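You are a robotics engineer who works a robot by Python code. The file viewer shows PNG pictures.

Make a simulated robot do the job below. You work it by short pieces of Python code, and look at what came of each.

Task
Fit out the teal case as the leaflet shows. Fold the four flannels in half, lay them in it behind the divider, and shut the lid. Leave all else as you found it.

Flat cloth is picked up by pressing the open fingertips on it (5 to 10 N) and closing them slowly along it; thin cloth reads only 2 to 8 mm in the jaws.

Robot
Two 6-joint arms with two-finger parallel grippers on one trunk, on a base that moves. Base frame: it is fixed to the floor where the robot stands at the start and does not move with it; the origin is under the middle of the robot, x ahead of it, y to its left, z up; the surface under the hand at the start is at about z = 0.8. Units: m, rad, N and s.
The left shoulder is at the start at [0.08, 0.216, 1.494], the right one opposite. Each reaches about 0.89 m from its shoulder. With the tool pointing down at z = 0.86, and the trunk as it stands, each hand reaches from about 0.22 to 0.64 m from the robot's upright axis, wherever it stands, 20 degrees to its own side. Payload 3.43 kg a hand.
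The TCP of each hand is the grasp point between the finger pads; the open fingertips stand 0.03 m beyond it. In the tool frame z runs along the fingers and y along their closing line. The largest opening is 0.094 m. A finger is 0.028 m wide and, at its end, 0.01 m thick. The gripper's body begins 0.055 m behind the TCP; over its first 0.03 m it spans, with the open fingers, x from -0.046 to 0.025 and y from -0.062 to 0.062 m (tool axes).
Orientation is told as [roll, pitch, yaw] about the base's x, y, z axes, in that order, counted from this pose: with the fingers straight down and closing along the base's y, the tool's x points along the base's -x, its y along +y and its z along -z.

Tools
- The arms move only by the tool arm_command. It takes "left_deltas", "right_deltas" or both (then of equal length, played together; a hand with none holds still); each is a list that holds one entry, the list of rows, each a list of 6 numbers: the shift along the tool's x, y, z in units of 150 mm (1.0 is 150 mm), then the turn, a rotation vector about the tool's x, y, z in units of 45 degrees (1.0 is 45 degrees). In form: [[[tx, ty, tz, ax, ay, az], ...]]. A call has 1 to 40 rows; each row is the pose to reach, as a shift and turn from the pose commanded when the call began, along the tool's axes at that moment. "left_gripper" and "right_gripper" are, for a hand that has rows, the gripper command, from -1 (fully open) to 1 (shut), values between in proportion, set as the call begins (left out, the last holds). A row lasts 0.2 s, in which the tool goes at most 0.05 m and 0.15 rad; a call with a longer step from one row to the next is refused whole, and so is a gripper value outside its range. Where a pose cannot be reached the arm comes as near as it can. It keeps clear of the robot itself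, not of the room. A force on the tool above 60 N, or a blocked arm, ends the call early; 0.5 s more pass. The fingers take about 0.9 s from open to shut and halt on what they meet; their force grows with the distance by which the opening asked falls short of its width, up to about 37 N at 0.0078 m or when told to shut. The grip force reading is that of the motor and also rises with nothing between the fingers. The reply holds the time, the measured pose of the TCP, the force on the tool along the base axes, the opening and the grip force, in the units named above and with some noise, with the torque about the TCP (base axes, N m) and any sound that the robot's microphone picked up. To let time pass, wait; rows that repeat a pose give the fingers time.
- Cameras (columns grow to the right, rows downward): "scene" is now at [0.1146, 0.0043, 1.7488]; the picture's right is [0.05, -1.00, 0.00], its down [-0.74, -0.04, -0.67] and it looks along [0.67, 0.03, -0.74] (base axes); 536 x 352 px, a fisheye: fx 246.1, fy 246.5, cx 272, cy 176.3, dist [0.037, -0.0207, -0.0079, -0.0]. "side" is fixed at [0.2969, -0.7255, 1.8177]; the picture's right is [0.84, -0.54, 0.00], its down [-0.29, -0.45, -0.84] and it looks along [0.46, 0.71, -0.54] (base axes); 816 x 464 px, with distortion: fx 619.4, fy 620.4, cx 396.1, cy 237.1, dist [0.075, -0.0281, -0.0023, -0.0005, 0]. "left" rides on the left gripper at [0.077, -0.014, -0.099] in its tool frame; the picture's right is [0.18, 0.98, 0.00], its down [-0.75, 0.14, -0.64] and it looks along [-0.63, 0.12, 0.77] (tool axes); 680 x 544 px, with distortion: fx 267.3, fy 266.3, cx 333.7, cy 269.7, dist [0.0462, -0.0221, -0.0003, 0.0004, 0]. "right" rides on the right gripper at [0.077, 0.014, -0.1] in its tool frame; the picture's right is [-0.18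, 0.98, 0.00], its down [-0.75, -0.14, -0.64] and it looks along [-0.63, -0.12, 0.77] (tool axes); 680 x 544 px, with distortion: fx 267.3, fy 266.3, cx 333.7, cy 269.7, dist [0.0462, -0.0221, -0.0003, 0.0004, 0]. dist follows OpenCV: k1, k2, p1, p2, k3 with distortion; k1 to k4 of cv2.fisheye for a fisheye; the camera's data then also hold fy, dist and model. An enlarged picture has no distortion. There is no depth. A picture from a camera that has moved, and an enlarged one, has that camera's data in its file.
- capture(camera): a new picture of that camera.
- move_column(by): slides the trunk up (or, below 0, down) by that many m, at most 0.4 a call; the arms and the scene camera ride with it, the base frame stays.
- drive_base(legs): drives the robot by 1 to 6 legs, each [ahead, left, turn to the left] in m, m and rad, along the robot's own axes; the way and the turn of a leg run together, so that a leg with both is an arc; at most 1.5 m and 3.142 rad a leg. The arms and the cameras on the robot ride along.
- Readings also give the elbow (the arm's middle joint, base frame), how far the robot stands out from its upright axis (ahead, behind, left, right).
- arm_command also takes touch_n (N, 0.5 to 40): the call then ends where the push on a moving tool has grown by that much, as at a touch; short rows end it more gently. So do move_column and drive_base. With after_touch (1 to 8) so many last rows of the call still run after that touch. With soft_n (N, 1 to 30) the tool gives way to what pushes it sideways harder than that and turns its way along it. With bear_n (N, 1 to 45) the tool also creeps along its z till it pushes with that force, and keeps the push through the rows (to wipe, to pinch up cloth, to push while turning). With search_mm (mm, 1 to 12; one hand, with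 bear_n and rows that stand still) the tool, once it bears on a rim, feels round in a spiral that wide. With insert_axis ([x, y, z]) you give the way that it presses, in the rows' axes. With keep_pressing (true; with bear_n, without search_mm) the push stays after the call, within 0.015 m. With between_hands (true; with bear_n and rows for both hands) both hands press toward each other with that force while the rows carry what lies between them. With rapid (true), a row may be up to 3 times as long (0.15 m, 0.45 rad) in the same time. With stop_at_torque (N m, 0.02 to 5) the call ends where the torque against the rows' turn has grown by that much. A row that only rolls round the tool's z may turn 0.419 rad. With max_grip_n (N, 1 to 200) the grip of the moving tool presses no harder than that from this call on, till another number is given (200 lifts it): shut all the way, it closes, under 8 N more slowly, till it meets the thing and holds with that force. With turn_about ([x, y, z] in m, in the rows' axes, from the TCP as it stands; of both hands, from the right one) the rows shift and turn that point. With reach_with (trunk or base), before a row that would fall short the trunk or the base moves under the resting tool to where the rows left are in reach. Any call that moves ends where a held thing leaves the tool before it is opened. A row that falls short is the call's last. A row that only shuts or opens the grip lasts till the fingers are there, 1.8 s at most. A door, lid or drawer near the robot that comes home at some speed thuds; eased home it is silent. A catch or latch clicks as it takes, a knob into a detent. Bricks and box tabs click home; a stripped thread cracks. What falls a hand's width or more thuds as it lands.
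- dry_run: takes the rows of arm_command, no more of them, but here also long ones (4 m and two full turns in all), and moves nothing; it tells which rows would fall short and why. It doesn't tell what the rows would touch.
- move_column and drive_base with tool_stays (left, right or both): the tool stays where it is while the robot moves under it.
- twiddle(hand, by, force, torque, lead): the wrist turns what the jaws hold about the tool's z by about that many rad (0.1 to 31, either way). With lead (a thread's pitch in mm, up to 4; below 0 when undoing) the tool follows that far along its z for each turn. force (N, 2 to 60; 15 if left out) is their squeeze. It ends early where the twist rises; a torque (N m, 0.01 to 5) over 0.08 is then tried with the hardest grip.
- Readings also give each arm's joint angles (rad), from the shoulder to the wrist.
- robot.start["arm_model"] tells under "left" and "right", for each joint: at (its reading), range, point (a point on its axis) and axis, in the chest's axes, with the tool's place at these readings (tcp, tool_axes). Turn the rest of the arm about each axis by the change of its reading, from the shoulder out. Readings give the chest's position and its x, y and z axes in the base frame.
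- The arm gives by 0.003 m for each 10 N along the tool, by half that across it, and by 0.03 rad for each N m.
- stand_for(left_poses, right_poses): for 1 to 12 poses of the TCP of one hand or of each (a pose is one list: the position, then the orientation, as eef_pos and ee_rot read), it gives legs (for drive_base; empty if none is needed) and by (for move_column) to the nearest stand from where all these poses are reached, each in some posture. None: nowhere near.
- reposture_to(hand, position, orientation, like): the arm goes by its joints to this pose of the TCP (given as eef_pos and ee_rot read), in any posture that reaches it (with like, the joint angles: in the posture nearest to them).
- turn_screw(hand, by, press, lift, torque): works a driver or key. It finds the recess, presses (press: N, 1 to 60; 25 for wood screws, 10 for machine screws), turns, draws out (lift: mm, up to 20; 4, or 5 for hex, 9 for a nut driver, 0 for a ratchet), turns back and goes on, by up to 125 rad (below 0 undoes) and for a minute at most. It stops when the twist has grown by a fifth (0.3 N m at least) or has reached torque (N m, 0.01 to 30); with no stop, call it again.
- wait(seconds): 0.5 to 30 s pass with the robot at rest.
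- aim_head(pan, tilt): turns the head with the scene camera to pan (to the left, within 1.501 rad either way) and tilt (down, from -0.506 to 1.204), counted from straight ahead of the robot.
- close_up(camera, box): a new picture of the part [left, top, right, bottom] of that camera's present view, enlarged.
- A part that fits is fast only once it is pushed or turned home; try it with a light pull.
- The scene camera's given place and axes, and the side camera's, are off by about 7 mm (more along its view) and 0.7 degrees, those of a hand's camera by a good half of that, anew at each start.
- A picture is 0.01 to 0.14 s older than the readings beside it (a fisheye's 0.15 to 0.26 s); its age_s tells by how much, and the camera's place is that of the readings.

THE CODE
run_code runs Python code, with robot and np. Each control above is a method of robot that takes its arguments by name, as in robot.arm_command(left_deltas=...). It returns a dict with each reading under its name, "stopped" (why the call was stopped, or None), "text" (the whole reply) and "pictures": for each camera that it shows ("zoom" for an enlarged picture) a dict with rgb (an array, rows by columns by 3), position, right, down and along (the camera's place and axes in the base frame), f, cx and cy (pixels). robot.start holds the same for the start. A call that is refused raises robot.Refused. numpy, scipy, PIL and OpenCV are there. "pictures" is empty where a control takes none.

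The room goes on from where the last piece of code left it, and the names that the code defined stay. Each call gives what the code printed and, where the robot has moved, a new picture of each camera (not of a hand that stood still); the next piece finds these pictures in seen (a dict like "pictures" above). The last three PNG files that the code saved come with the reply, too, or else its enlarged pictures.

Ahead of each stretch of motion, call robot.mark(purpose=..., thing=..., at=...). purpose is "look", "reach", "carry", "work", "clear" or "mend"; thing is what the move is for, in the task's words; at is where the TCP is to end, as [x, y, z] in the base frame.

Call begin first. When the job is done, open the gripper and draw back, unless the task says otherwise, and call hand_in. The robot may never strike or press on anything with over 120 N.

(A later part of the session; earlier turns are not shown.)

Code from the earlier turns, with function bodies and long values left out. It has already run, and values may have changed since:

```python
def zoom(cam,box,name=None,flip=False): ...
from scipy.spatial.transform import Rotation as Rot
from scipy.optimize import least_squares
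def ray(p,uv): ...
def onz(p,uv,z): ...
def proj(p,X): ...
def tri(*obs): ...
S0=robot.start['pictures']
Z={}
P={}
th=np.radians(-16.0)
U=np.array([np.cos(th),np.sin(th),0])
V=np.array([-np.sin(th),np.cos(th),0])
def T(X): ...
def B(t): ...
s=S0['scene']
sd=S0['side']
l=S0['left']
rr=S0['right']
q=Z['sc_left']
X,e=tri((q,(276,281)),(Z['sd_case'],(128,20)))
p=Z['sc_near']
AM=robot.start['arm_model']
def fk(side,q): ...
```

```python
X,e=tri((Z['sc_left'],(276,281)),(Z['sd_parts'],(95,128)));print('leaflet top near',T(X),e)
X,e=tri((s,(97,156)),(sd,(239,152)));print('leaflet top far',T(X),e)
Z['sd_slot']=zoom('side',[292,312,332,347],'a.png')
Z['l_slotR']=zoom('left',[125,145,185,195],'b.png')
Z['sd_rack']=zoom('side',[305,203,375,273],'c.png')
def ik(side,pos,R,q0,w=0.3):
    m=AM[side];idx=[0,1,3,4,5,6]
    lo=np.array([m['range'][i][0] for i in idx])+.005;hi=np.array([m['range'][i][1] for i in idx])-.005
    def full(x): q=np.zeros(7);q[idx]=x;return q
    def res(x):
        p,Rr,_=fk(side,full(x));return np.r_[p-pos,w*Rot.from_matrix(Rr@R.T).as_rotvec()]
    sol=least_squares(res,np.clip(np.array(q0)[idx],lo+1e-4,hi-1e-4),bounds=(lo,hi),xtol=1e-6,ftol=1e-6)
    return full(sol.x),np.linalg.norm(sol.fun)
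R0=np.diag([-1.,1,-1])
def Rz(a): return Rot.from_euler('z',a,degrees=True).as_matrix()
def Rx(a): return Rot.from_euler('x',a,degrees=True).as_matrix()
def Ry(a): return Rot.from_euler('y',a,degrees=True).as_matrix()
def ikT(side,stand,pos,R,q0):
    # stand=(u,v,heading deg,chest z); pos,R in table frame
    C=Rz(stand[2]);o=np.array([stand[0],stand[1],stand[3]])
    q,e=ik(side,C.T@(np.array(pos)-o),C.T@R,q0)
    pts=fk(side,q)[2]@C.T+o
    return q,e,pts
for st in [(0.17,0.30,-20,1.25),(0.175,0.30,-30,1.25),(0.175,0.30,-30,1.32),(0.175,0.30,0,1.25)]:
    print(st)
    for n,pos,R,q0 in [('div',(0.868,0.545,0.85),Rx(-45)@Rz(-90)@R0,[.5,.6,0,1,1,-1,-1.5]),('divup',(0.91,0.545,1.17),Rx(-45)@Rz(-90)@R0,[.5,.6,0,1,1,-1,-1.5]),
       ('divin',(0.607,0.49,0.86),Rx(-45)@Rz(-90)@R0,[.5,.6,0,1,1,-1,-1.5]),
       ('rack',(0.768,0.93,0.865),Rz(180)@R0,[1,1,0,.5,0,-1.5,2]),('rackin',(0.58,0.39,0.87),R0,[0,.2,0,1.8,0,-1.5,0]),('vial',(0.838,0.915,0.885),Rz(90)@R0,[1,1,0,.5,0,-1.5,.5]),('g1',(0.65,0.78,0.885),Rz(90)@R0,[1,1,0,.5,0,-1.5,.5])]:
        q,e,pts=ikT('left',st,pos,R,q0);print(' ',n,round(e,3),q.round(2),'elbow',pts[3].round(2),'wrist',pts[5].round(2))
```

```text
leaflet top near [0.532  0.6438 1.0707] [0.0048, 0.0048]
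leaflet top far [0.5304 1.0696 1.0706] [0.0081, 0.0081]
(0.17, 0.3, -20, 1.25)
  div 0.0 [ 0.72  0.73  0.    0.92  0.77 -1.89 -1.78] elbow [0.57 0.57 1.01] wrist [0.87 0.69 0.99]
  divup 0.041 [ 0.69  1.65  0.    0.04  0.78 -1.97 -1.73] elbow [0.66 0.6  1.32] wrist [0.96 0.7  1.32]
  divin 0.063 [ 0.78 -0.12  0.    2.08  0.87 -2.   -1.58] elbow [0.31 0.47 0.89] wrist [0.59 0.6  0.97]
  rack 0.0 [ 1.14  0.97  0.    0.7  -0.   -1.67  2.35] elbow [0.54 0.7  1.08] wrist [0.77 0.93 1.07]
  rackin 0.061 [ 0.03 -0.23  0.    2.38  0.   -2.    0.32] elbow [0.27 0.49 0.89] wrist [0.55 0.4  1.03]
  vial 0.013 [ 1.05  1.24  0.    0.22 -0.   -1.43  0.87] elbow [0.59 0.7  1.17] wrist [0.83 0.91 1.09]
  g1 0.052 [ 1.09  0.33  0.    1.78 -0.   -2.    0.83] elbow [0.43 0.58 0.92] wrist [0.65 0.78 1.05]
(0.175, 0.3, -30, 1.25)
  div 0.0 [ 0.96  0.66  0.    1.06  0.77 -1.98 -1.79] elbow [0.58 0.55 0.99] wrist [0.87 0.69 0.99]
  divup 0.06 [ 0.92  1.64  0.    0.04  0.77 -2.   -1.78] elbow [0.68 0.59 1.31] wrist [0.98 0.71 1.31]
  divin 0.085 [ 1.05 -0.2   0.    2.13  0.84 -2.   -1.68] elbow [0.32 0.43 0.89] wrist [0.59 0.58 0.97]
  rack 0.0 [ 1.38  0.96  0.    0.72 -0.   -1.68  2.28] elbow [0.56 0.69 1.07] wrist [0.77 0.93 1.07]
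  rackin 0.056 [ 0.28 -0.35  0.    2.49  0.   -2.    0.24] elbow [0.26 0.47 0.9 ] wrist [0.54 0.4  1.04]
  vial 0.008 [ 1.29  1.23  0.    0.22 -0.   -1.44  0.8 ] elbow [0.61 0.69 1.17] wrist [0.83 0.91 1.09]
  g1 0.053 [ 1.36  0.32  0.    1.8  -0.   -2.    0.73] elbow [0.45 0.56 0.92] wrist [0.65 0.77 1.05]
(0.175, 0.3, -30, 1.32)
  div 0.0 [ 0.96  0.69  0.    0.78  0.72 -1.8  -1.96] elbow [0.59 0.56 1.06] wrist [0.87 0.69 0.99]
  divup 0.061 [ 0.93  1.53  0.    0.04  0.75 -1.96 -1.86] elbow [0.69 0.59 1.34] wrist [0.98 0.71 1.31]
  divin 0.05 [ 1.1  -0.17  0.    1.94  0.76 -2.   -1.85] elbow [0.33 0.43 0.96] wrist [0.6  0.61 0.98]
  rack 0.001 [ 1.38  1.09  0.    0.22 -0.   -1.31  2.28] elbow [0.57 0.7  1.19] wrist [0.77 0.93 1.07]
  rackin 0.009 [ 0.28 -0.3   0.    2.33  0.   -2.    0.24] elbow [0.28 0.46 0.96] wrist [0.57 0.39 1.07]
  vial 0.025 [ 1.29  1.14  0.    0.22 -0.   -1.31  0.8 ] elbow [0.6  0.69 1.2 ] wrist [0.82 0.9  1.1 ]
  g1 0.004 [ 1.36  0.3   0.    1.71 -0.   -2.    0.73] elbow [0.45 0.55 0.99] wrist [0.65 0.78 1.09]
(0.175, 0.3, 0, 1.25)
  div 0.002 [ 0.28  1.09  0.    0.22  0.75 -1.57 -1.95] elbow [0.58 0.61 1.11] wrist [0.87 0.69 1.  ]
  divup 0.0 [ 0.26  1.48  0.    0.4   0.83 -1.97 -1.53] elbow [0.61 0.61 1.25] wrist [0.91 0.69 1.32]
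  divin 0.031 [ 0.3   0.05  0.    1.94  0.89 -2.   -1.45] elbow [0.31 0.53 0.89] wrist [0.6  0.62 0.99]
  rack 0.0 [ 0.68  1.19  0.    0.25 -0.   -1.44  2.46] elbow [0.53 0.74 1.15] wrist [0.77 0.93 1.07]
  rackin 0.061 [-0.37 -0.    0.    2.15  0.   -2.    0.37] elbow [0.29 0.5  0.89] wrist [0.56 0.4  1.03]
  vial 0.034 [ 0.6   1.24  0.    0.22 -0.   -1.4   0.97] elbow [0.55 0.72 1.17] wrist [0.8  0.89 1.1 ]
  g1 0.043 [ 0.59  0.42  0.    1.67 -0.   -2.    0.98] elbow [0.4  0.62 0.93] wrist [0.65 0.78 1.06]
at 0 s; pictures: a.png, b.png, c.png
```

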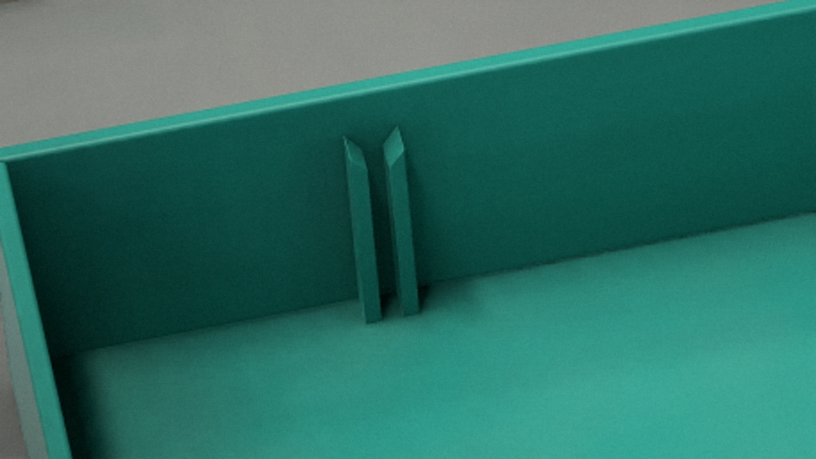

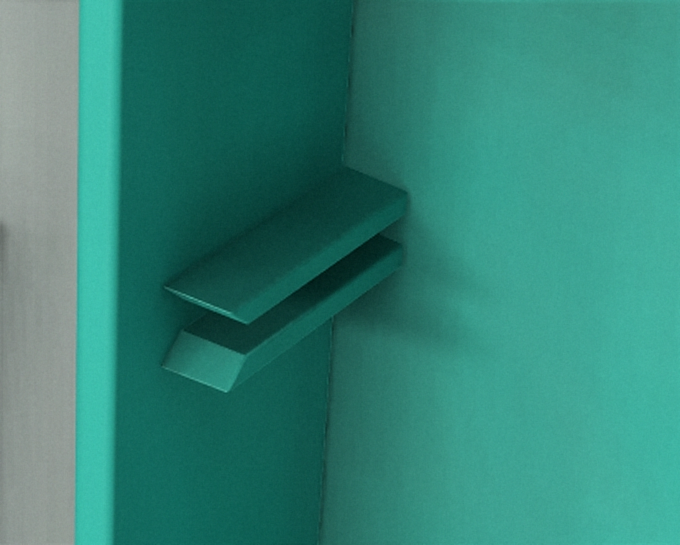

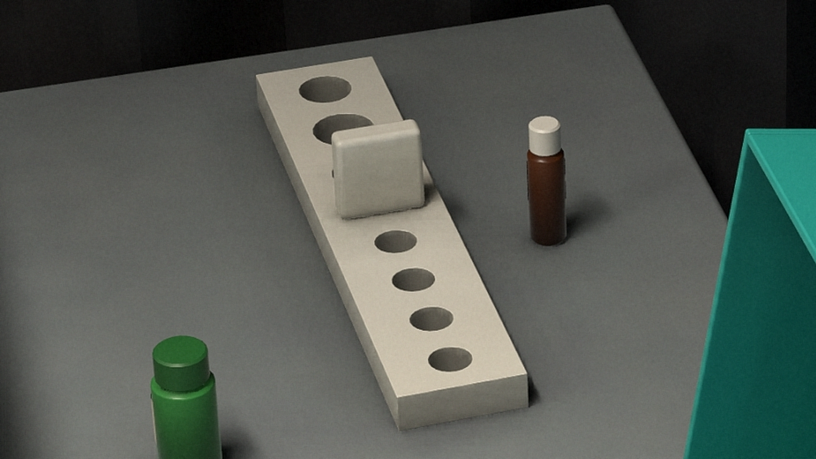

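```python
# side-table leg
o1,d1=ray(Z['l_leg'],(330,175));o2,d2=ray(sd,(163,350))
A=np.array([d1[:2],-d2[:2]]).T;t=np.linalg.solve(A,(o2-o1)[:2]);print('leg',T(o1+t[0]*d1),T(o2+t[1]*d2))
def sd_box(p,c,h,R=np.eye(3)):
    d=np.abs((p-c)@R)-h
    return np.linalg.norm(np.maximum(d,0),axis=1)+np.minimum(d.max(1),0)
def seg_d(p,a,b):
    ab=b-a;t=np.clip((p-a)@ab/(ab@ab),0,1);return np.linalg.norm(p-a-t[:,None]*ab,axis=1)
def sd_leaf(p):
    q=p[:,[0,2]];a,b,c=np.array([.366,.807]),np.array([.532,1.072]),np.array([.57,.807])
    d=np.minimum(seg_d(q,a,b),seg_d(q,b,c))
    ins=(np.cross(b-a,q-a)<0)&(np.cross(c-b,q-b)<0);d=np.where(ins,0,d)
    return np.hypot(d,np.maximum(np.maximum(.642-p[:,1],p[:,1]-1.07),0))
RL=Ry(10);HINGE=np.array([.782,.391,.858])
OBS={'leaf':sd_leaf,'lid':lambda p:sd_box(p,HINGE+RL@np.array([.029,0,.118]),np.array([.029,.15,.118]),RL),
'handle':lambda p:seg_d(p,np.array([.861,.346,1.113]),np.array([.861,.435,1.113]))-.005,
'table':lambda p:sd_box(p,np.array([.635,.395,.78]),np.array([.3,.735,.027])),
'case':lambda p:sd_box(p,np.array([.665,.391,.832]),np.array([.118,.15,.026])),
'g1':lambda p:seg_d(p,np.array([.65,.78,.81]),np.array([.65,.78,.865]))-.014,
'g2':lambda p:seg_d(p,np.array([.745,.65,.81]),np.array([.745,.65,.865]))-.014,
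'v4':lambda p:seg_d(p,np.array([.838,.915,.81]),np.array([.838,.915,.865]))-.01,
'side':lambda p:sd_box(p,np.array([-.1,.95,.78]),np.array([.39,.32,.05]))}
def spheres(side,pts,pos,R):
    L=[];n=[]
    for t in np.linspace(0,1,8): L.append(np.r_[pts[1]+(pts[3]-pts[1])*t,.06]);n.append('upper')
    for t in np.linspace(.1,1,8): L.append(np.r_[pts[3]+(pts[5]-pts[3])*t,.047]);n.append('fore')
    for z in (-.17,-.135): L.append(np.r_[pos+R@np.array([0,0,z]),.045]);n.append('wrist')
    for x in (-.046,.025):
        for y in (-.062,0,.062):
            for z in (-.055,-.085,-.11): L.append(np.r_[pos+R@np.array([x,y,z]),.0]);n.append('body')
    L.append(np.r_[pos+R@np.array([.085,-.014 if side=='left' else .014,-.108]),.028]);n.append('cam')
    return np.array(L),n
def clear(side,pts,pos,R,skip=()):
    L,n=spheres(side,pts,np.array(pos),R);out=[]
    for k,f in OBS.items():
        if k in skip: continue
        d=f(L[:,:3])-L[:,3];i=d.argmin();out.append((round(float(d[i]),3),k,n[i]))
    return sorted(out)[:3]
def Raxis(az,lean): # lean the tool so that it points towards azimuth az
    return Rot.from_rotvec(np.radians(lean)*np.array([np.sin(np.radians(az)),-np.cos(np.radians(az)),0])).as_matrix()
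import warnings;warnings.filterwarnings('ignore')
Rg=Rx(-45)@Rz(-90)@R0
for st3 in [(0.17,0.30,-20),(0.17,0.32,-15),(0.15,0.32,-25)]:
  for h in (1.30,1.35,1.39):
    st=st3+(h,);print(st)
    for n,pos,R,q0 in [('div',(0.868,0.545,0.852),Rg,[.5,.6,0,1,1,-1,-1.5]),('divup',(0.88,0.57,1.16),Rz(30)@Rg,[.5,.6,0,1,1,-1,-1.5]),
       ('rack',(0.768,0.93,0.865),Rz(180)@R0,[1,1,0,.5,0,-1.5,2]),('rack15',(0.768,0.93,0.865),Raxis(0,20)@Rz(180)@R0,[1,1,0,.5,0,-1.5,2]),('vial',(0.83,0.905,0.885),Raxis(45,25)@Rz(0)@R0,[1,1,0,.5,0,-1.5,.5]),('g1',(0.65,0.78,0.885),Rz(90)@R0,[1,1,0,.5,0,-1.5,.5])]:
        q,e,pts=ikT('left',st,pos,R,q0);print(' ',n,round(e,3),q[[3,5,6]].round(2),clear('left',pts,pos,R))
```

```text
leg [0.2646 0.67   0.7038] [0.2646 0.67   0.7338]
(0.17, 0.3, -20, 1.3)
  div 0.0 [ 0.71 -1.76 -1.91] [(0.01, 'lid', 'body'), (0.019, 'leaf', 'upper'), (0.033, 'table', 'cam')]
  divup 0.021 [ 1.55 -2.   -0.87] [(0.013, 'leaf', 'upper'), (0.105, 'lid', 'body'), (0.161, 'handle', 'body')]
  rack 0.0 [ 0.45 -1.46  2.35] [(0.011, 'leaf', 'upper'), (0.063, 'v4', 'body'), (0.112, 'g1', 'body')]
  rack15 0.0 [ 0.94 -1.46  2.27] [(-0.041, 'leaf', 'fore'), (0.08, 'v4', 'body'), (0.094, 'table', 'body')]
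  vial 0.0 [ 1.05 -1.32 -0.68] [(-0.06, 'leaf', 'upper'), (0.073, 'v4', 'body'), (0.097, 'g1', 'cam')]
  g1 0.017 [ 1.72 -2.    0.83] [(-0.047, 'leaf', 'fore'), (0.065, 'g1', 'body'), (0.1, 'table', 'upper')]
(0.17, 0.3, -20, 1.35)
  div 0.003 [ 0.22 -1.51 -2.12] [(0.01, 'lid', 'body'), (0.033, 'table', 'cam'), (0.059, 'g2', 'body')]
  divup 0.004 [ 1.55 -2.   -0.94] [(0.019, 'leaf', 'upper'), (0.105, 'lid', 'body'), (0.161, 'handle', 'body')]
  rack 0.012 [ 0.22 -1.25  2.35] [(0.063, 'v4', 'body'), (0.073, 'leaf', 'upper'), (0.112, 'g1', 'body')]
  rack15 0.0 [ 0.75 -1.29  2.22] [(-0.016, 'leaf', 'fore'), (0.08, 'v4', 'body'), (0.094, 'table', 'body')]
  vial 0.0 [ 0.9  -1.17 -0.68] [(-0.032, 'leaf', 'upper'), (0.073, 'v4', 'body'), (0.097, 'g1', 'cam')]
  g1 0.0 [ 1.64 -1.93  0.83] [(-0.047, 'leaf', 'fore'), (0.065, 'g1', 'body'), (0.116, 'g2', 'cam')]
(0.17, 0.3, -20, 1.39)
  div 0.021 [ 0.22 -1.44 -2.16] [(0.01, 'lid', 'body'), (0.033, 'table', 'cam'), (0.059, 'g2', 'body')]
  divup 0.0 [ 1.53 -1.96 -1.01] [(0.032, 'leaf', 'upper'), (0.105, 'lid', 'body'), (0.161, 'handle', 'body')]
  rack 0.027 [ 0.22 -1.17  2.35] [(0.063, 'v4', 'body'), (0.086, 'leaf', 'fore'), (0.112, 'g1', 'body')]
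  rack15 0.0 [ 0.46 -1.09  2.16] [(0.03, 'leaf', 'fore'), (0.08, 'v4', 'body'), (0.094, 'table', 'body')]
  vial 0.0 [ 0.71 -1.01 -0.67] [(0.015, 'leaf', 'upper'), (0.073, 'v4', 'body'), (0.097, 'g1', 'cam')]
  g1 0.0 [ 1.54 -1.81  0.83] [(-0.046, 'leaf', 'fore'), (0.065, 'g1', 'body'), (0.116, 'g2', 'cam')]
(0.17, 0.32, -15, 1.3)
  div 0.0 [ 0.67 -1.7  -1.88] [(0.002, 'leaf', 'upper'), (0.01, 'lid', 'body'), (0.033, 'table', 'cam')]
  divup 0.01 [ 1.54 -2.   -0.84] [(0.001, 'leaf', 'upper'), (0.105, 'lid', 'body'), (0.161, 'handle', 'body')]
  rack 0.0 [ 0.64 -1.56  2.4 ] [(-0.021, 'leaf', 'upper'), (0.063, 'v4', 'body'), (0.112, 'g1', 'body')]
  rack15 0.0 [ 1.04 -1.49  2.33] [(-0.047, 'leaf', 'fore'), (0.08, 'v4', 'body'), (0.094, 'table', 'body')]
  vial 0.0 [ 1.1  -1.35 -0.62] [(-0.058, 'leaf', 'upper'), (0.073, 'v4', 'body'), (0.097, 'g1', 'cam')]
  g1 0.02 [ 1.76 -2.    0.91] [(-0.047, 'leaf', 'fore'), (0.065, 'g1', 'body'), (0.096, 'table', 'upper')]
(0.17, 0.32, -15, 1.35)
  div 0.006 [ 0.22 -1.47 -2.08] [(0.01, 'lid', 'body'), (0.033, 'table', 'cam'), (0.059, 'g2', 'body')]
  divup 0.0 [ 1.54 -1.97 -0.91] [(0.007, 'leaf', 'upper'), (0.105, 'lid', 'body'), (0.161, 'handle', 'body')]
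  rack 0.003 [ 0.22 -1.26  2.4 ] [(0.063, 'v4', 'body'), (0.071, 'leaf', 'upper'), (0.112, 'g1', 'body')]
  rack15 0.0 [ 0.87 -1.33  2.29] [(-0.032, 'leaf', 'fore'), (0.08, 'v4', 'body'), (0.094, 'table', 'body')]
  vial 0.0 [ 0.95 -1.19 -0.61] [(-0.031, 'leaf', 'upper'), (0.073, 'v4', 'body'), (0.097, 'g1', 'cam')]
  g1 0.0 [ 1.67 -1.94  0.91] [(-0.047, 'leaf', 'fore'), (0.065, 'g1', 'body'), (0.116, 'g2', 'cam')]
(0.17, 0.32, -15, 1.39)
  div 0.024 [ 0.22 -1.4  -2.11] [(0.01, 'lid', 'body'), (0.033, 'table', 'cam'), (0.059, 'g2', 'body')]
  divup 0.0 [ 1.52 -1.92 -0.98] [(0.022, 'leaf', 'upper'), (0.105, 'lid', 'body'), (0.161, 'handle', 'body')]
  rack 0.018 [ 0.22 -1.18  2.4 ] [(0.063, 'v4', 'body'), (0.084, 'leaf', 'fore'), (0.112, 'g1', 'body')]
  rack15 0.0 [ 0.66 -1.17  2.25] [(0.006, 'leaf', 'fore'), (0.08, 'v4', 'body'), (0.094, 'table', 'body')]
  vial 0.0 [ 0.78 -1.05 -0.6 ] [(0.007, 'leaf', 'upper'), (0.073, 'v4', 'body'), (0.097, 'g1', 'cam')]
  g1 0.0 [ 1.57 -1.82  0.91] [(-0.04, 'leaf', 'fore'), (0.065, 'g1', 'body'), (0.116, 'g2', 'cam')]
(0.15, 0.32, -25, 1.3)
  div 0.0 [ 0.68 -1.74 -1.91] [(0.01, 'lid', 'body'), (0.015, 'leaf', 'upper'), (0.033, 'table', 'cam')]
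  divup 0.018 [ 1.54 -2.   -0.87] [(0.01, 'leaf', 'upper'), (0.105, 'lid', 'body'), (0.161, 'handle', 'body')]
  rack 0.0 [ 0.47 -1.47  2.36] [(0.007, 'leaf', 'upper'), (0.063, 'v4', 'body'), (0.112, 'g1', 'body')]
  rack15 0.0 [ 0.95 -1.46  2.28] [(-0.044, 'leaf', 'fore'), (0.08, 'v4', 'body'), (0.094, 'table', 'body')]
  vial 0.0 [ 1.05 -1.32 -0.67] [(-0.06, 'leaf', 'upper'), (0.073, 'v4', 'body'), (0.097, 'g1', 'cam')]
  g1 0.018 [ 1.72 -2.    0.85] [(-0.047, 'leaf', 'fore'), (0.065, 'g1', 'body'), (0.1, 'table', 'upper')]
(0.15, 0.32, -25, 1.35)
  div 0.005 [ 0.22 -1.5  -2.11] [(0.01, 'lid', 'body'), (0.033, 'table', 'cam'), (0.059, 'g2', 'body')]
  divup 0.0 [ 1.54 -2.   -0.94] [(0.017, 'leaf', 'upper'), (0.105, 'lid', 'body'), (0.161, 'handle', 'body')]
  rack 0.011 [ 0.22 -1.25  2.36] [(0.063, 'v4', 'body'), (0.072, 'leaf', 'upper'), (0.112, 'g1', 'body')]
  rack15 0.0 [ 0.76 -1.29  2.23] [(-0.018, 'leaf', 'fore'), (0.08, 'v4', 'body'), (0.094, 'table', 'body')]
  vial 0.0 [ 0.89 -1.17 -0.66] [(-0.031, 'leaf', 'upper'), (0.073, 'v4', 'body'), (0.097, 'g1', 'cam')]
  g1 0.0 [ 1.64 -1.93  0.85] [(-0.047, 'leaf', 'fore'), (0.065, 'g1', 'body'), (0.116, 'g2', 'cam')]
(0.15, 0.32, -25, 1.39)
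  div 0.023 [ 0.22 -1.43 -2.15] [(0.01, 'lid', 'body'), (0.033, 'table', 'cam'), (0.059, 'g2', 'body')]
  divup 0.0 [ 1.52 -1.95 -1.01] [(0.031, 'leaf', 'upper'), (0.105, 'lid', 'body'), (0.161, 'handle', 'body')]
  rack 0.026 [ 0.22 -1.17  2.36] [(0.063, 'v4', 'body'), (0.085, 'leaf', 'fore'), (0.112, 'g1', 'body')]
  rack15 0.0 [ 0.49 -1.1   2.17] [(0.026, 'leaf', 'fore'), (0.08, 'v4', 'body'), (0.094, 'table', 'body')]
  vial 0.0 [ 0.71 -1.01 -0.65] [(0.015, 'leaf', 'upper'), (0.073, 'v4', 'body'), (0.097, 'g1', 'cam')]
  g1 0.0 [ 1.54 -1.81  0.85] [(-0.045, 'leaf', 'fore'), (0.065, 'g1', 'body'), (0.116, 'g2', 'cam')]
at 0 s; pictures: none, as the robot has not moved
```

```python
from scipy.interpolate import PchipInterpolator
from scipy.spatial.transform import Slerp
RW=Rz(-16.0)   # table -> base
ST=dict(robot.start);LOG=[]
def upd(r):
    global ST
    ST={**ST,**{k:v for k,v in r.items() if k!='pictures'}};return r
def pose(side):
    return RW.T@np.array(ST[side+'_eef_pos']),RW.T@Rot.from_euler('xyz',ST[side+'_ee_rot']).as_matrix()@R0
def stand():
    c=RW.T@np.array(ST['chest position']);x=RW.T@np.array(ST['chest axes'][0])
    return (c[0],c[1],np.degrees(np.arctan2(x[1],x[0])),c[2])
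def ang(Ra,Rb): return np.linalg.norm(Rot.from_matrix(Ra.T@Rb).as_rotvec())
def mkpath(start,wps,v,w):
    ps=np.array([start[0]]+[np.array(a,float) for a,b in wps]);Rs=[start[1]]+[b for a,b in wps]
    c=[max(np.linalg.norm(ps[i+1]-ps[i])/v,ang(Rs[i],Rs[i+1])/w,1e-3) for i in range(len(wps))]
    s=np.r_[0,np.cumsum(c)]
    return s[-1],PchipInterpolator(s/s[-1],ps),Slerp(s/s[-1],Rot.from_matrix(np.array(Rs)))
def plan(left=None,right=None,v=0.04,w=0.125,starts=None,ease=True):
    W={k:x for k,x in (('left',left),('right',right)) if x}
    S={k:(starts[k] if starts else pose(k)) for k in W}
    F={k:mkpath(S[k],W[k],v,w) for k in W}
    N=max(1,int(np.ceil(max(f[0] for f in F.values())))+(1 if ease else 0))
    while True:
        wt=np.ones(N)
        if ease and N>=3: wt[0]=.55;wt[-1]=.4
        if ease and N>=6: wt[-2]=.75
        t=np.clip(np.cumsum(wt)/wt.sum(),0,1)
        out={k:[(F[k][1](x),F[k][2](x).as_matrix()) for x in t] for k in W}
        ok=True
        for k in W:
            q=[S[k]]+out[k]
            if any(np.linalg.norm(q[i+1][0]-q[i][0])>.047 or ang(q[i][1],q[i+1][1])>.14 for i in range(N)): ok=False
        if ok: return out
        N+=1
def check(pl,st=None,q0=None,skip=(),extra=None,verbose=False):
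    st=st or stand();qs={}
    for k,ps in pl.items():
        q=np.array(q0[k] if q0 else ST[k+'_joint angles']);we=(0,0);wc=(9,);wx=(9,)
        for i,(p,R) in enumerate(ps):
            q,e,pts=ikT(k,st,p,R,q);c=clear(k,pts,p,R,skip)[0]
            if verbose: print(i,p.round(3),round(e,3),q.round(2),c)
            if e>we[0]: we=(round(e,4),i)
            if c[0]<wc[0]: wc=c+(i,)
            if extra is not None and k in extra:
                L=extra[k]@R.T+p
                for n,f in OBS.items():
                    d=f(L).min()
                    if n not in skip and d<wx[0]: wx=(round(float(d),3),n,i)
        print(k,len(ps),'rows; ik err',we,'clear',wc,'load',wx,'q',q.round(2));qs[k]=q
    return qs
def torows(start,ps):
    p0,Ra=start
    return [[float(x) for x in np.r_[Ra.T@(p-p0)/.15,Rot.from_matrix(Ra.T@R).as_rotvec()/(np.pi/4)]] for p,R in ps]
def show():
    o=[]
    for k in ('left','right'):
        p,R=pose(k);o.append(f"{k}: {p.round(4)} F{(RW.T@np.array(ST[k+'_force'])).round(1)} gap {ST[k+'_finger_gap']} grip {ST[k+'_gripper_force']}")
    print('\n'.join(o),'| stand',np.round(stand(),3),'stopped',ST.get('stopped'))
def G(gap): return float(np.clip(1-2*gap/0.094,-1,1))
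def run(pl,lg=None,rg=None,hold=0,quiet=False,**kw):
    pl={k:list(v)+[v[-1]]*hold for k,v in pl.items()}
    N=len(next(iter(pl.values())))
    for a in range(0,N,40):
        args={k+'_deltas':[torows(pose(k),v[a:a+40])] for k,v in pl.items()}
        if lg is not None: args['left_gripper']=G(lg)
        if rg is not None: args['right_gripper']=G(rg)
        r=upd(robot.arm_command(**args,**kw));LOG.append(r['text'])
        extra=[x for x in r['text'].split('\n') if not x.startswith(('time_s','left_','right_','trunk travel','robot x','stands out','chest ','head pan'))]
        if extra: print(extra)
        if r['stopped']: break
    if not quiet: show()
    return r
def dry(pl):
    r=robot.dry_run(**{k+'_deltas':[torows(pose(k),v[:40])] for k,v in pl.items()});print(r['text'])
def mark(purpose,thing,at): robot.mark(purpose=purpose,thing=thing,at=[float(x) for x in RW@np.array(at,float)])
def rebase(pR,sa,sb):
    # the pose at stand sb that a hand has which is at pR at stand sa
    M=Rz(sb[2]-sa[2]);return M@(np.array(pR[0])-[sa[0],sa[1],sa[3]])+[sb[0],sb[1],sb[3]],M@pR[1]
show()
SA=(0.17,0.29,-22,1.494);S_0=stand()
Lpre=((0.79,0.60,1.16),Rz(35)@Rx(-40)@Rz(-90)@R0)
Rwait=((0.47,0.12,1.10),Raxis(10,10)@Rz(75)@R0)
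l0=rebase(Lpre,SA,S_0);r0=rebase(Rwait,SA,S_0);print(l0[0],r0[0])
pl=plan(left=[((0.42,0.51,1.15),Rz(20)@Rx(-15)@Raxis(0,15)@Rz(-35)@R0),l0],right=[r0]);qs=check(pl)
for t in np.linspace(0,1,6):
    st=tuple(np.array(S_0)+(np.array(SA)-S_0)*t)
    check({'left':[rebase(Lpre,SA,st)],'right':[rebase(Rwait,SA,st)]},st,qs)
for h in (1.42,1.33):
    st=SA[:3]+(h,);check({'left':[rebase(Lpre,SA,st)],'right':[rebase(Rwait,SA,st)]},st,qs)
pl2=plan(left=[((0.868,0.585,0.892),Rg),((0.868,0.545,0.852),Rg)],starts={'left':rebase(Lpre,SA,st)});check(pl2,st,qs,verbose=True)
dry(pl)
```

```text
left: [0.4684 0.4335 1.0756] F[0. 0. 0.] gap 0.0941 grip 0.0
right: [0.3892 0.0159 0.9996] F[0. 0. 0.] gap 0.0941 grip 0.1 | stand [ 0.     0.    16.     1.494] stopped None
[0.298  0.6262 1.1597] [0.3413 0.0509 1.0997]
left 15 rows; ik err (np.float64(0.01), 6) clear (0.154, 'leaf', 'body', 0) load (9,) q [ 0.95  0.4   0.    1.75  0.77 -1.98 -1.15]
right 15 rows; ik err (np.float64(0.0148), 14) clear (0.251, 'table', 'body', 0) load (9,) q [-0.58 -0.12  0.    2.33 -0.   -2.   -1.12]
left 1 rows; ik err (np.float64(0.0), 0) clear (0.268, 'leaf', 'body', 0) load (9,) q [ 0.95  0.4   0.    1.75  0.77 -1.98 -1.15]
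right 1 rows; ik err (np.float64(0.0148), 0) clear (0.321, 'table', 'upper', 0) load (9,) q [-0.58 -0.12  0.    2.33 -0.   -2.   -1.12]
left 1 rows; ik err (np.float64(0.0), 0) clear (0.183, 'leaf', 'body', 0) load (9,) q [ 0.95  0.4   0.    1.75  0.77 -1.98 -1.15]
right 1 rows; ik err (np.float64(0.0148), 0) clear (0.317, 'table', 'upper', 0) load (9,) q [-0.58 -0.12  0.    2.33 -0.   -2.   -1.12]
left 1 rows; ik err (np.float64(0.0), 0) clear (0.117, 'leaf', 'body', 0) load (9,) q [ 0.95  0.4   0.    1.75  0.77 -1.98 -1.15]
right 1 rows; ik err (np.float64(0.0148), 0) clear (0.314, 'table', 'upper', 0) load (9,) q [-0.58 -0.12  0.    2.33 -0.   -2.   -1.12]
left 1 rows; ik err (np.float64(0.0), 0) clear (0.091, 'leaf', 'cam', 0) load (9,) q [ 0.95  0.4   0.    1.75  0.77 -1.98 -1.15]
right 1 rows; ik err (np.float64(0.0148), 0) clear (0.312, 'table', 'upper', 0) load (9,) q [-0.58 -0.12  0.    2.33 -0.   -2.   -1.12]
left 1 rows; ik err (np.float64(0.0), 0) clear (0.111, 'leaf', 'cam', 0) load (9,) q [ 0.95  0.4   0.    1.75  0.77 -1.98 -1.15]
right 1 rows; ik err (np.float64(0.0148), 0) clear (0.311, 'table', 'upper', 0) load (9,) q [-0.58 -0.12  0.    2.33 -0.   -2.   -1.12]
left 1 rows; ik err (np.float64(0.0), 0) clear (0.088, 'leaf', 'upper', 0) load (9,) q [ 0.95  0.4   0.    1.75  0.77 -1.98 -1.15]
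right 1 rows; ik err (np.float64(0.0148), 0) clear (0.309, 'table', 'upper', 0) load (9,) q [-0.58 -0.12  0.    2.33 -0.   -2.   -1.12]
left 1 rows; ik err (np.float64(0.0), 0) clear (0.034, 'leaf', 'fore', 0) load (9,) q [ 0.95  0.4   0.    1.75  0.77 -1.98 -1.15]
right 1 rows; ik err (np.float64(0.0148), 0) clear (0.246, 'table', 'upper', 0) load (9,) q [-0.58 -0.12  0.    2.33 -0.   -2.   -1.12]
left 1 rows; ik err (np.float64(0.0), 0) clear (-0.005, 'leaf', 'fore', 0) load (9,) q [ 0.95  0.4   0.    1.75  0.77 -1.98 -1.15]
right 1 rows; ik err (np.float64(0.0148), 0) clear (0.172, 'table', 'body', 0) load (9,) q [-0.58 -0.12  0.    2.33 -0.   -2.   -1.12]
0 [0.804 0.6   0.988] 0.0 [ 0.94  0.44  0.    1.65  0.78 -1.96 -1.22] (0.001, 'leaf', 'fore')
1 [0.827 0.599 0.97 ] 0.0 [ 0.92  0.52  0.    1.46  0.78 -1.94 -1.36] (0.004, 'leaf', 'fore')
2 [0.845 0.597 0.951] 0.0 [ 0.89  0.6   0.    1.25  0.78 -1.91 -1.52] (0.008, 'leaf', 'upper')
3 [0.859 0.593 0.93 ] 0.0 [ 0.88  0.68  0.    1.03  0.76 -1.88 -1.69] (0.004, 'leaf', 'upper')
4 [0.867 0.589 0.907] 0.0 [ 0.86  0.77  0.    0.78  0.73 -1.83 -1.87] (0.013, 'leaf', 'upper')
5 [0.868 0.58  0.884] 0.0 [ 0.84  0.86  0.    0.53  0.7  -1.75 -2.03] (0.034, 'leaf', 'upper')
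6 [0.868 0.558 0.863] 0.0 [ 0.81  0.84  0.    0.51  0.71 -1.69 -2.03] (0.024, 'lid', 'body')
7 [0.868 0.545 0.852] 0.0 [ 0.78  0.83  0.    0.49  0.71 -1.66 -2.03] (0.01, 'lid', 'body')
left 8 rows; ik err (np.float64(0.0), 7) clear (0.001, 'leaf', 'fore', 0) load (9,) q [ 0.78  0.83  0.    0.49  0.71 -1.66 -2.03]
left hand would fall short: row 4, 5, 6, 7, 8 (row 4: joint 5 at its end (1 is at the shoulder); short by 0.018 m and 0.087 rad; another posture of the arm reaches the last pose; with reach_with the robot looks for a place from which the rows are in reach)
right hand would fall short: row 11, 12, 13, 14, 15 (row 11: joint 5 at its end (1 is at the shoulder); short by 0.01 m and 0.122 rad; no clear posture reaches the last pose from here; it does with the base -0.2 m ahead and 0.0 to the left; it does with the tool turned by [0.035, -0.262, -0.017] rad about the base axes; with reach_with the robot looks for a place from which the rows are in reach)
at 0 s; pictures: scene, side
```

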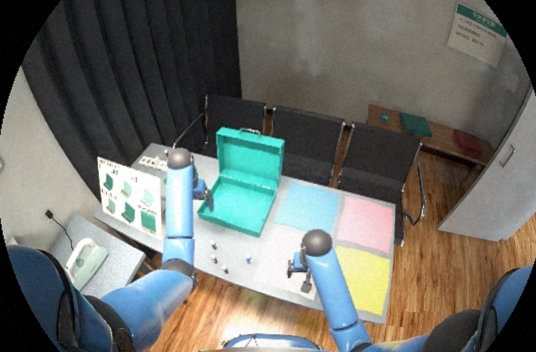

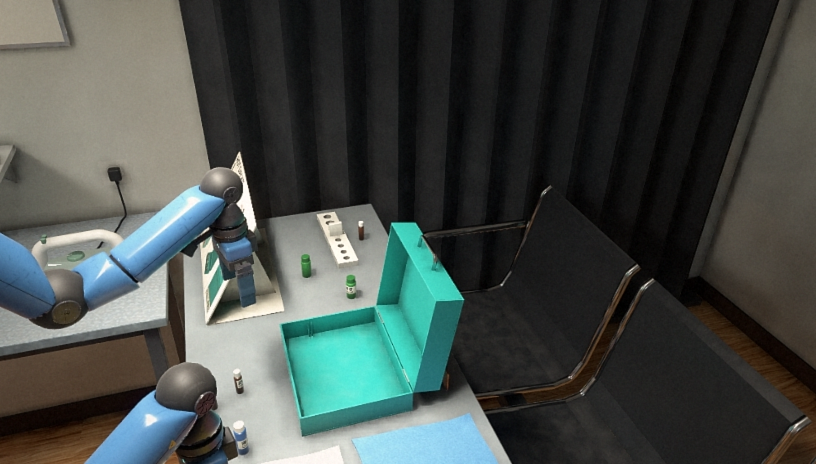

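```python
for st3 in [(0.17,0.29,-22),(0.17,0.29,-27),(0.175,0.31,-27),(0.175,0.31,-32)]:
    print(st3)
    for n,h,pos,R,q0 in [('pre',1.494,(0.86,0.60,1.07),Rg,[.5,.6,0,1,1,-1,-1.5]),('pre',1.35,(0.86,0.60,.926),Rg,[.5,.6,0,1,1,-1,-1.5]),('div',1.35,(0.868,0.545,0.852),Rg,[.5,.6,0,1,1,-1,-1.5]),('div up',1.35,(0.868,0.545,0.90),Rg,[.5,.6,0,1,1,-1,-1.5]),('div back',1.35,(0.90,0.545,0.93),Rg,[.5,.6,0,1,1,-1,-1.5]),('top',1.505,(0.90,0.545,1.18),Rg,[.5,.6,0,1,1,-1,-1.5]),
       ('rack',1.31,(0.768,0.93,0.87),Rz(180)@R0,[1,1,0,.5,0,-1.5,2]),('rack',1.34,(0.768,0.93,0.87),Rz(180)@R0,[1,1,0,.5,0,-1.5,2]),('vial',1.42,(0.83,0.905,0.885),Raxis(60,25)@Rz(60)@R0,[1,1,0,.5,0,-1.5,.5]),('g1',1.5,(0.65,0.77,0.885),Raxis(90,30)@Rz(90)@R0,[1,1,0,.5,0,-1.5,.5])]:
        q,e,pts=ikT('left',st3+(h,),pos,R,q0);print(' ',n,h,round(e,3),q[[0,3,5,6]].round(2),clear('left',pts,pos,R,skip=('lid','table','v4','g1','g2'))[0])
```

```text
(0.17, 0.29, -22)
  pre 1.494 0.0 [ 0.87  0.66 -1.85 -1.99] (0.157, 'leaf', 'upper')
  pre 1.35 0.0 [ 0.87  0.66 -1.85 -1.99] (0.032, 'leaf', 'upper')
  div 1.35 0.003 [ 0.78  0.22 -1.53 -2.14] (0.067, 'case', 'body')
  div up 1.35 0.0 [ 0.78  0.7  -1.77 -1.93] (0.038, 'leaf', 'upper')
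  div back 1.35 0.0 [ 0.76  0.48 -1.72 -1.96] (0.079, 'leaf', 'upper')
  top 1.505 0.0 [ 0.76  0.9  -1.98 -1.7 ] (0.177, 'handle', 'body')
  rack 1.31 0.003 [ 1.2   0.22 -1.33  2.33] (0.057, 'leaf', 'upper')
  rack 1.34 0.012 [ 1.2   0.22 -1.27  2.33] (0.071, 'leaf', 'upper')
  vial 1.42 0.003 [ 1.06  0.22 -0.75  0.51] (0.105, 'leaf', 'fore')
  g1 1.5 0.0 [ 0.95  1.32 -1.17  1.13] (0.001, 'leaf', 'fore')
(0.17, 0.29, -27)
  pre 1.494 0.0 [ 0.99  0.72 -1.89 -1.99] (0.151, 'leaf', 'upper')
  pre 1.35 0.0 [ 0.99  0.72 -1.89 -1.99] (0.033, 'leaf', 'upper')
  div 1.35 0.0 [ 0.9   0.39 -1.62 -2.11] (0.063, 'leaf', 'upper')
  div up 1.35 0.0 [ 0.9   0.77 -1.82 -1.93] (0.043, 'leaf', 'upper')
  div back 1.35 0.0 [ 0.88  0.61 -1.78 -1.94] (0.072, 'leaf', 'upper')
  top 1.505 0.004 [ 0.88  0.93 -2.   -1.71] (0.177, 'handle', 'body')
  rack 1.31 0.004 [ 1.32  0.22 -1.33  2.3 ] (0.058, 'leaf', 'upper')
  rack 1.34 0.013 [ 1.32  0.22 -1.27  2.3 ] (0.073, 'leaf', 'upper')
  vial 1.42 0.002 [ 1.18  0.22 -0.75  0.46] (0.108, 'leaf', 'upper')
  g1 1.5 0.0 [ 1.09  1.33 -1.15  1.08] (0.006, 'leaf', 'fore')
(0.175, 0.31, -27)
  pre 1.494 0.0 [ 0.97  0.85 -1.92 -1.93] (0.129, 'leaf', 'upper')
  pre 1.35 0.0 [ 0.97  0.85 -1.92 -1.93] (0.016, 'leaf', 'upper')
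  div 1.35 0.0 [ 0.88  0.61 -1.68 -2.02] (0.038, 'leaf', 'upper')
  div up 1.35 0.0 [ 0.88  0.88 -1.84 -1.88] (0.03, 'leaf', 'upper')
  div back 1.35 0.0 [ 0.85  0.75 -1.82 -1.87] (0.054, 'leaf', 'upper')
  top 1.505 0.007 [ 0.85  1.02 -2.   -1.66] (0.172, 'leaf', 'upper')
  rack 1.31 0.0 [ 1.3   0.6  -1.54  2.31] (-0.004, 'leaf', 'upper')
  rack 1.34 0.0 [ 1.3   0.36 -1.36  2.31] (0.05, 'leaf', 'upper')
  vial 1.42 0.0 [ 1.16  0.6  -0.94  0.44] (0.048, 'leaf', 'upper')
  g1 1.5 0.0 [ 1.05  1.39 -1.18  1.11] (0.002, 'leaf', 'fore')
(0.175, 0.31, -32)
  pre 1.494 0.0 [ 1.09  0.89 -1.96 -1.95] (0.129, 'leaf', 'upper')
  pre 1.35 0.0 [ 1.09  0.89 -1.96 -1.95] (0.023, 'leaf', 'upper')
  div 1.35 0.0 [ 1.    0.68 -1.73 -2.02] (0.044, 'leaf', 'upper')
  div up 1.35 0.0 [ 1.    0.93 -1.87 -1.89] (0.04, 'leaf', 'upper')
  div back 1.35 0.0 [ 0.97  0.81 -1.86 -1.87] (0.059, 'leaf', 'upper')
  top 1.505 0.018 [ 0.97  1.02 -2.   -1.69] (0.174, 'leaf', 'upper')
  rack 1.31 0.0 [ 1.42  0.56 -1.51  2.28] (0.006, 'leaf', 'upper')
  rack 1.34 0.001 [ 1.42  0.22 -1.29  2.28] (0.074, 'leaf', 'upper')
  vial 1.42 0.0 [ 1.28  0.6  -0.94  0.4 ] (0.05, 'leaf', 'upper')
  g1 1.5 0.0 [ 1.2   1.39 -1.15  1.06] (0.008, 'leaf', 'fore')
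at 0 s; pictures: none, as the robot has not moved
```

```python
SA=(0.175,0.30,-25,1.494);S_0=stand()
Lpre=((0.855,0.62,1.165),Rz(12)@Rg)
Rwait=((0.56,0.09,1.08),Raxis(5,12)@Rz(80)@R0)
l0=rebase(Lpre,SA,S_0);r0=rebase(Rwait,SA,S_0);print(l0[0],r0[0])
pl=plan(left=[((0.44,0.53,1.125),Rx(-10)@Raxis(20,22)@Rz(-8)@R0),l0],right=[((0.44,0.06,1.04),Raxis(40,8)@Rz(68)@R0),r0]);qs=check(pl)
for t in np.linspace(0,1,7):
    st=tuple(np.array(S_0)+(np.array(SA)-S_0)*t)
    check({'left':[rebase(Lpre,SA,st)]},st,qs)
r=robot.dry_run(**{k+'_deltas':[torows(pose(k),v[:40])] for k,v in pl.items()});print(r['text'])
if 'fall short' not in r['text'] or 'no row' in r['text'].lower():
    mark('reach','divider',l0[0]);run(pl,lg=0.024,rg=0.035)
```

```text
[0.3035 0.6878 1.1647] [0.4286 0.0943 1.0797]
left 16 rows; ik err (np.float64(0.0137), 15) clear (0.14, 'leaf', 'body', 3) load (9,) q [ 0.99  0.7   0.    1.19  0.85 -2.   -1.58]
right 16 rows; ik err (np.float64(0.0), 15) clear (0.25, 'table', 'body', 0) load (9,) q [-0.48  0.11  0.    2.04  0.01 -1.94 -1.35]
left 1 rows; ik err (np.float64(0.0137), 0) clear (0.256, 'leaf', 'body', 0) load (9,) q [ 0.99  0.7   0.    1.19  0.85 -2.   -1.58]
left 1 rows; ik err (np.float64(0.0137), 0) clear (0.164, 'leaf', 'body', 0) load (9,) q [ 0.99  0.7   0.    1.19  0.85 -2.   -1.58]
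left 1 rows; ik err (np.float64(0.0137), 0) clear (0.114, 'leaf', 'body', 0) load (9,) q [ 0.99  0.7   0.    1.19  0.85 -2.   -1.58]
left 1 rows; ik err (np.float64(0.0137), 0) clear (0.081, 'leaf', 'cam', 0) load (9,) q [ 0.99  0.7   0.    1.19  0.85 -2.   -1.58]
left 1 rows; ik err (np.float64(0.0137), 0) clear (0.119, 'leaf', 'cam', 0) load (9,) q [ 0.99  0.7   0.    1.19  0.85 -2.   -1.58]
left 1 rows; ik err (np.float64(0.0137), 0) clear (0.119, 'leaf', 'upper', 0) load (9,) q [ 0.99  0.7   0.    1.19  0.85 -2.   -1.58]
left 1 rows; ik err (np.float64(0.0137), 0) clear (0.116, 'leaf', 'upper', 0) load (9,) q [ 0.99  0.7   0.    1.19  0.85 -2.   -1.58]
left hand would fall short: row 15, 16 (row 15: joint 5 at its end (1 is at the shoulder); short by 0.022 m and 0.052 rad; no clear posture reaches the last pose from here; it does with the base -0.071 m ahead and 0.071 to the left; it does with the tool turned by [0.227, 0.0, 0.14] rad about the base axes; with reach_with the robot looks for a place from which the rows are in reach)
at 0 s; pictures: scene, side
```

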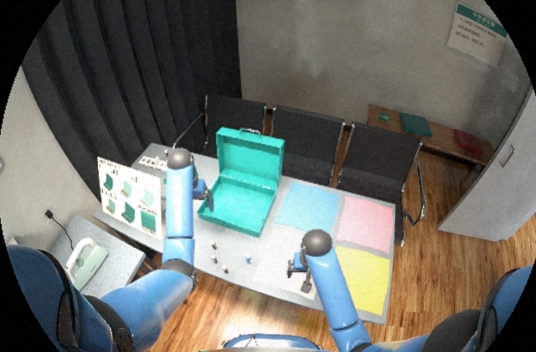

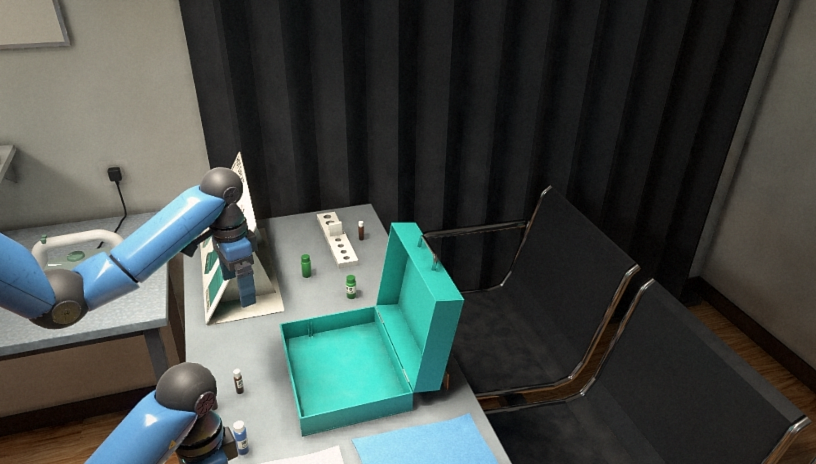

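```python
def go(left=None,right=None,purpose=None,thing=None,minclear=0.012,skip=(),extra=None,v=0.04,w=0.125,force=False,**kw):
    pl=plan(left=left,right=right,v=v,w=w)
    st=stand();bad=False
    for k,ps in pl.items():
        q=np.array(ST[k+'_joint angles']);wc=(9,)
        for i,(p,R) in enumerate(ps):
            q,e,pts=ikT(k,st,p,R,q);c=clear(k,pts,p,R,skip)[0]
            if c[0]<wc[0]: wc=c+(i,)
            if extra is not None and k in extra:
                L=extra[k]@R.T+p
                for n,f in OBS.items():
                    d=float(f(L).min())
                    if n not in skip and d<wc[0]: wc=(round(d,3),n,'load',i)
        print(k,len(ps),'rows, clear',wc,'q',q.round(2),'err',round(e,4))
        if wc[0]<minclear: bad=True
    t=robot.dry_run(**{k+'_deltas':[torows(pose(k),x[:40])] for k,x in pl.items()})['text']
    if 'would fall short' in t: bad=True;print(t)
    if bad and not force: print('NOT RUN');return None
    if purpose: mark(purpose,thing,(left or right)[-1][0])
    return run(pl,**kw)
Lpre=((0.86,0.63,1.17),Rz(8)@Rx(-28)@Rz(-90)@R0)
l0=rebase(Lpre,SA,S_0)
r=go(left=[((0.44,0.53,1.125),Rx(-5)@Raxis(20,18)@Rz(-10)@R0),l0],right=[((0.44,0.06,1.04),Raxis(40,8)@Rz(68)@R0),r0],purpose='reach',thing='divider',lg=0.024,rg=0.035)
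```

```text
left 16 rows, clear (0.142, 'leaf', 'body', 3) q [ 0.91  0.75  0.    1.18  0.54 -2.   -1.68] err 0.0307
right 16 rows, clear (0.25, 'table', 'body', 0) q [-0.48  0.11  0.    2.04  0.01 -1.94 -1.35] err 0.0
left hand would fall short: row 12, 13, 14, 15, 16 (row 12: joint 5 at its end (1 is at the shoulder); short by 0.016 m and 0.035 rad; no clear posture reaches the last pose from here; it does with the base -0.141 m ahead and 0.141 to the left; it does with the tool turned by [0.122, -0.192, 0.122] rad about the base axes; with reach_with the robot looks for a place from which the rows are in reach)
NOT RUN
at 0 s; pictures: scene, side
```

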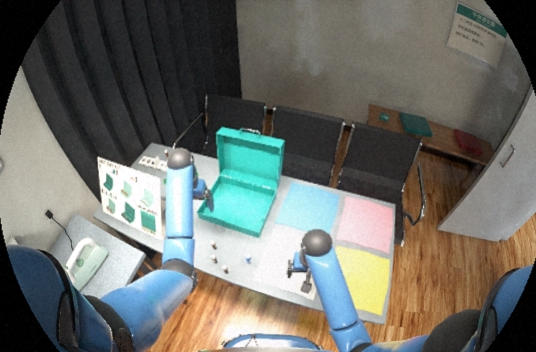

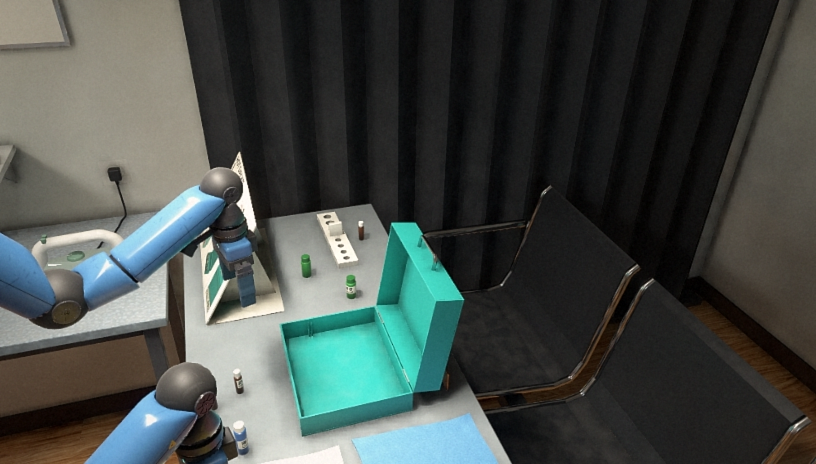

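```python
Lpre=((0.865,0.61,1.15),Rz(20)@Rg)
l0=rebase(Lpre,SA,S_0)
for t in np.linspace(0.3,1,8):
    st=tuple(np.array(S_0)+(np.array(SA)-S_0)*t)
    check({'left':[rebase(Lpre,SA,st)]},st,qs)
r=go(left=[((0.44,0.53,1.115),Rx(-8)@Raxis(20,22)@Rz(-5)@R0),l0],right=[((0.44,0.06,1.04),Raxis(40,8)@Rz(68)@R0),r0],purpose='reach',thing='divider',lg=0.024,rg=0.035)
```

```text
left 1 rows; ik err (np.float64(0.0), 0) clear (0.102, 'leaf', 'body', 0) load (9,) q [ 0.97  0.63  0.    1.28  0.84 -1.94 -1.45]
left 1 rows; ik err (np.float64(0.0), 0) clear (0.089, 'leaf', 'cam', 0) load (9,) q [ 0.97  0.63  0.    1.28  0.84 -1.94 -1.45]
left 1 rows; ik err (np.float64(0.0), 0) clear (0.066, 'leaf', 'cam', 0) load (9,) q [ 0.97  0.63  0.    1.28  0.84 -1.94 -1.45]
left 1 rows; ik err (np.float64(0.0), 0) clear (0.081, 'leaf', 'cam', 0) load (9,) q [ 0.97  0.63  0.    1.28  0.84 -1.94 -1.45]
left 1 rows; ik err (np.float64(0.0), 0) clear (0.12, 'leaf', 'cam', 0) load (9,) q [ 0.97  0.63  0.    1.28  0.84 -1.94 -1.45]
left 1 rows; ik err (np.float64(0.0), 0) clear (0.117, 'leaf', 'upper', 0) load (9,) q [ 0.97  0.63  0.    1.28  0.84 -1.94 -1.45]
left 1 rows; ik err (np.float64(0.0), 0) clear (0.104, 'leaf', 'upper', 0) load (9,) q [ 0.97  0.63  0.    1.28  0.84 -1.94 -1.45]
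left 1 rows; ik err (np.float64(0.0), 0) clear (0.102, 'leaf', 'upper', 0) load (9,) q [ 0.97  0.63  0.    1.28  0.84 -1.94 -1.45]
left 16 rows, clear (0.136, 'leaf', 'body', 4) q [ 0.97  0.63  0.    1.28  0.84 -1.94 -1.45] err 0.0
right 16 rows, clear (0.25, 'table', 'body', 0) q [-0.48  0.11  0.    2.04  0.01 -1.94 -1.35] err 0.0
["left joints allow a turn about the tool's z of: [1.396, -4.363]", "right joints allow a turn about the tool's z of: [4.363, -1.571]"]
left: [0.3167 0.6867 1.1502] F[ 0.1 -0.2  0.7] gap 0.0237 grip 0.1
right: [0.428  0.0944 1.0793] F[0.7 0.6 0.4] gap 0.0346 grip 0.0 | stand [ 0.     0.    16.     1.494] stopped None
at 4 s; pictures: scene, right, left, side
```

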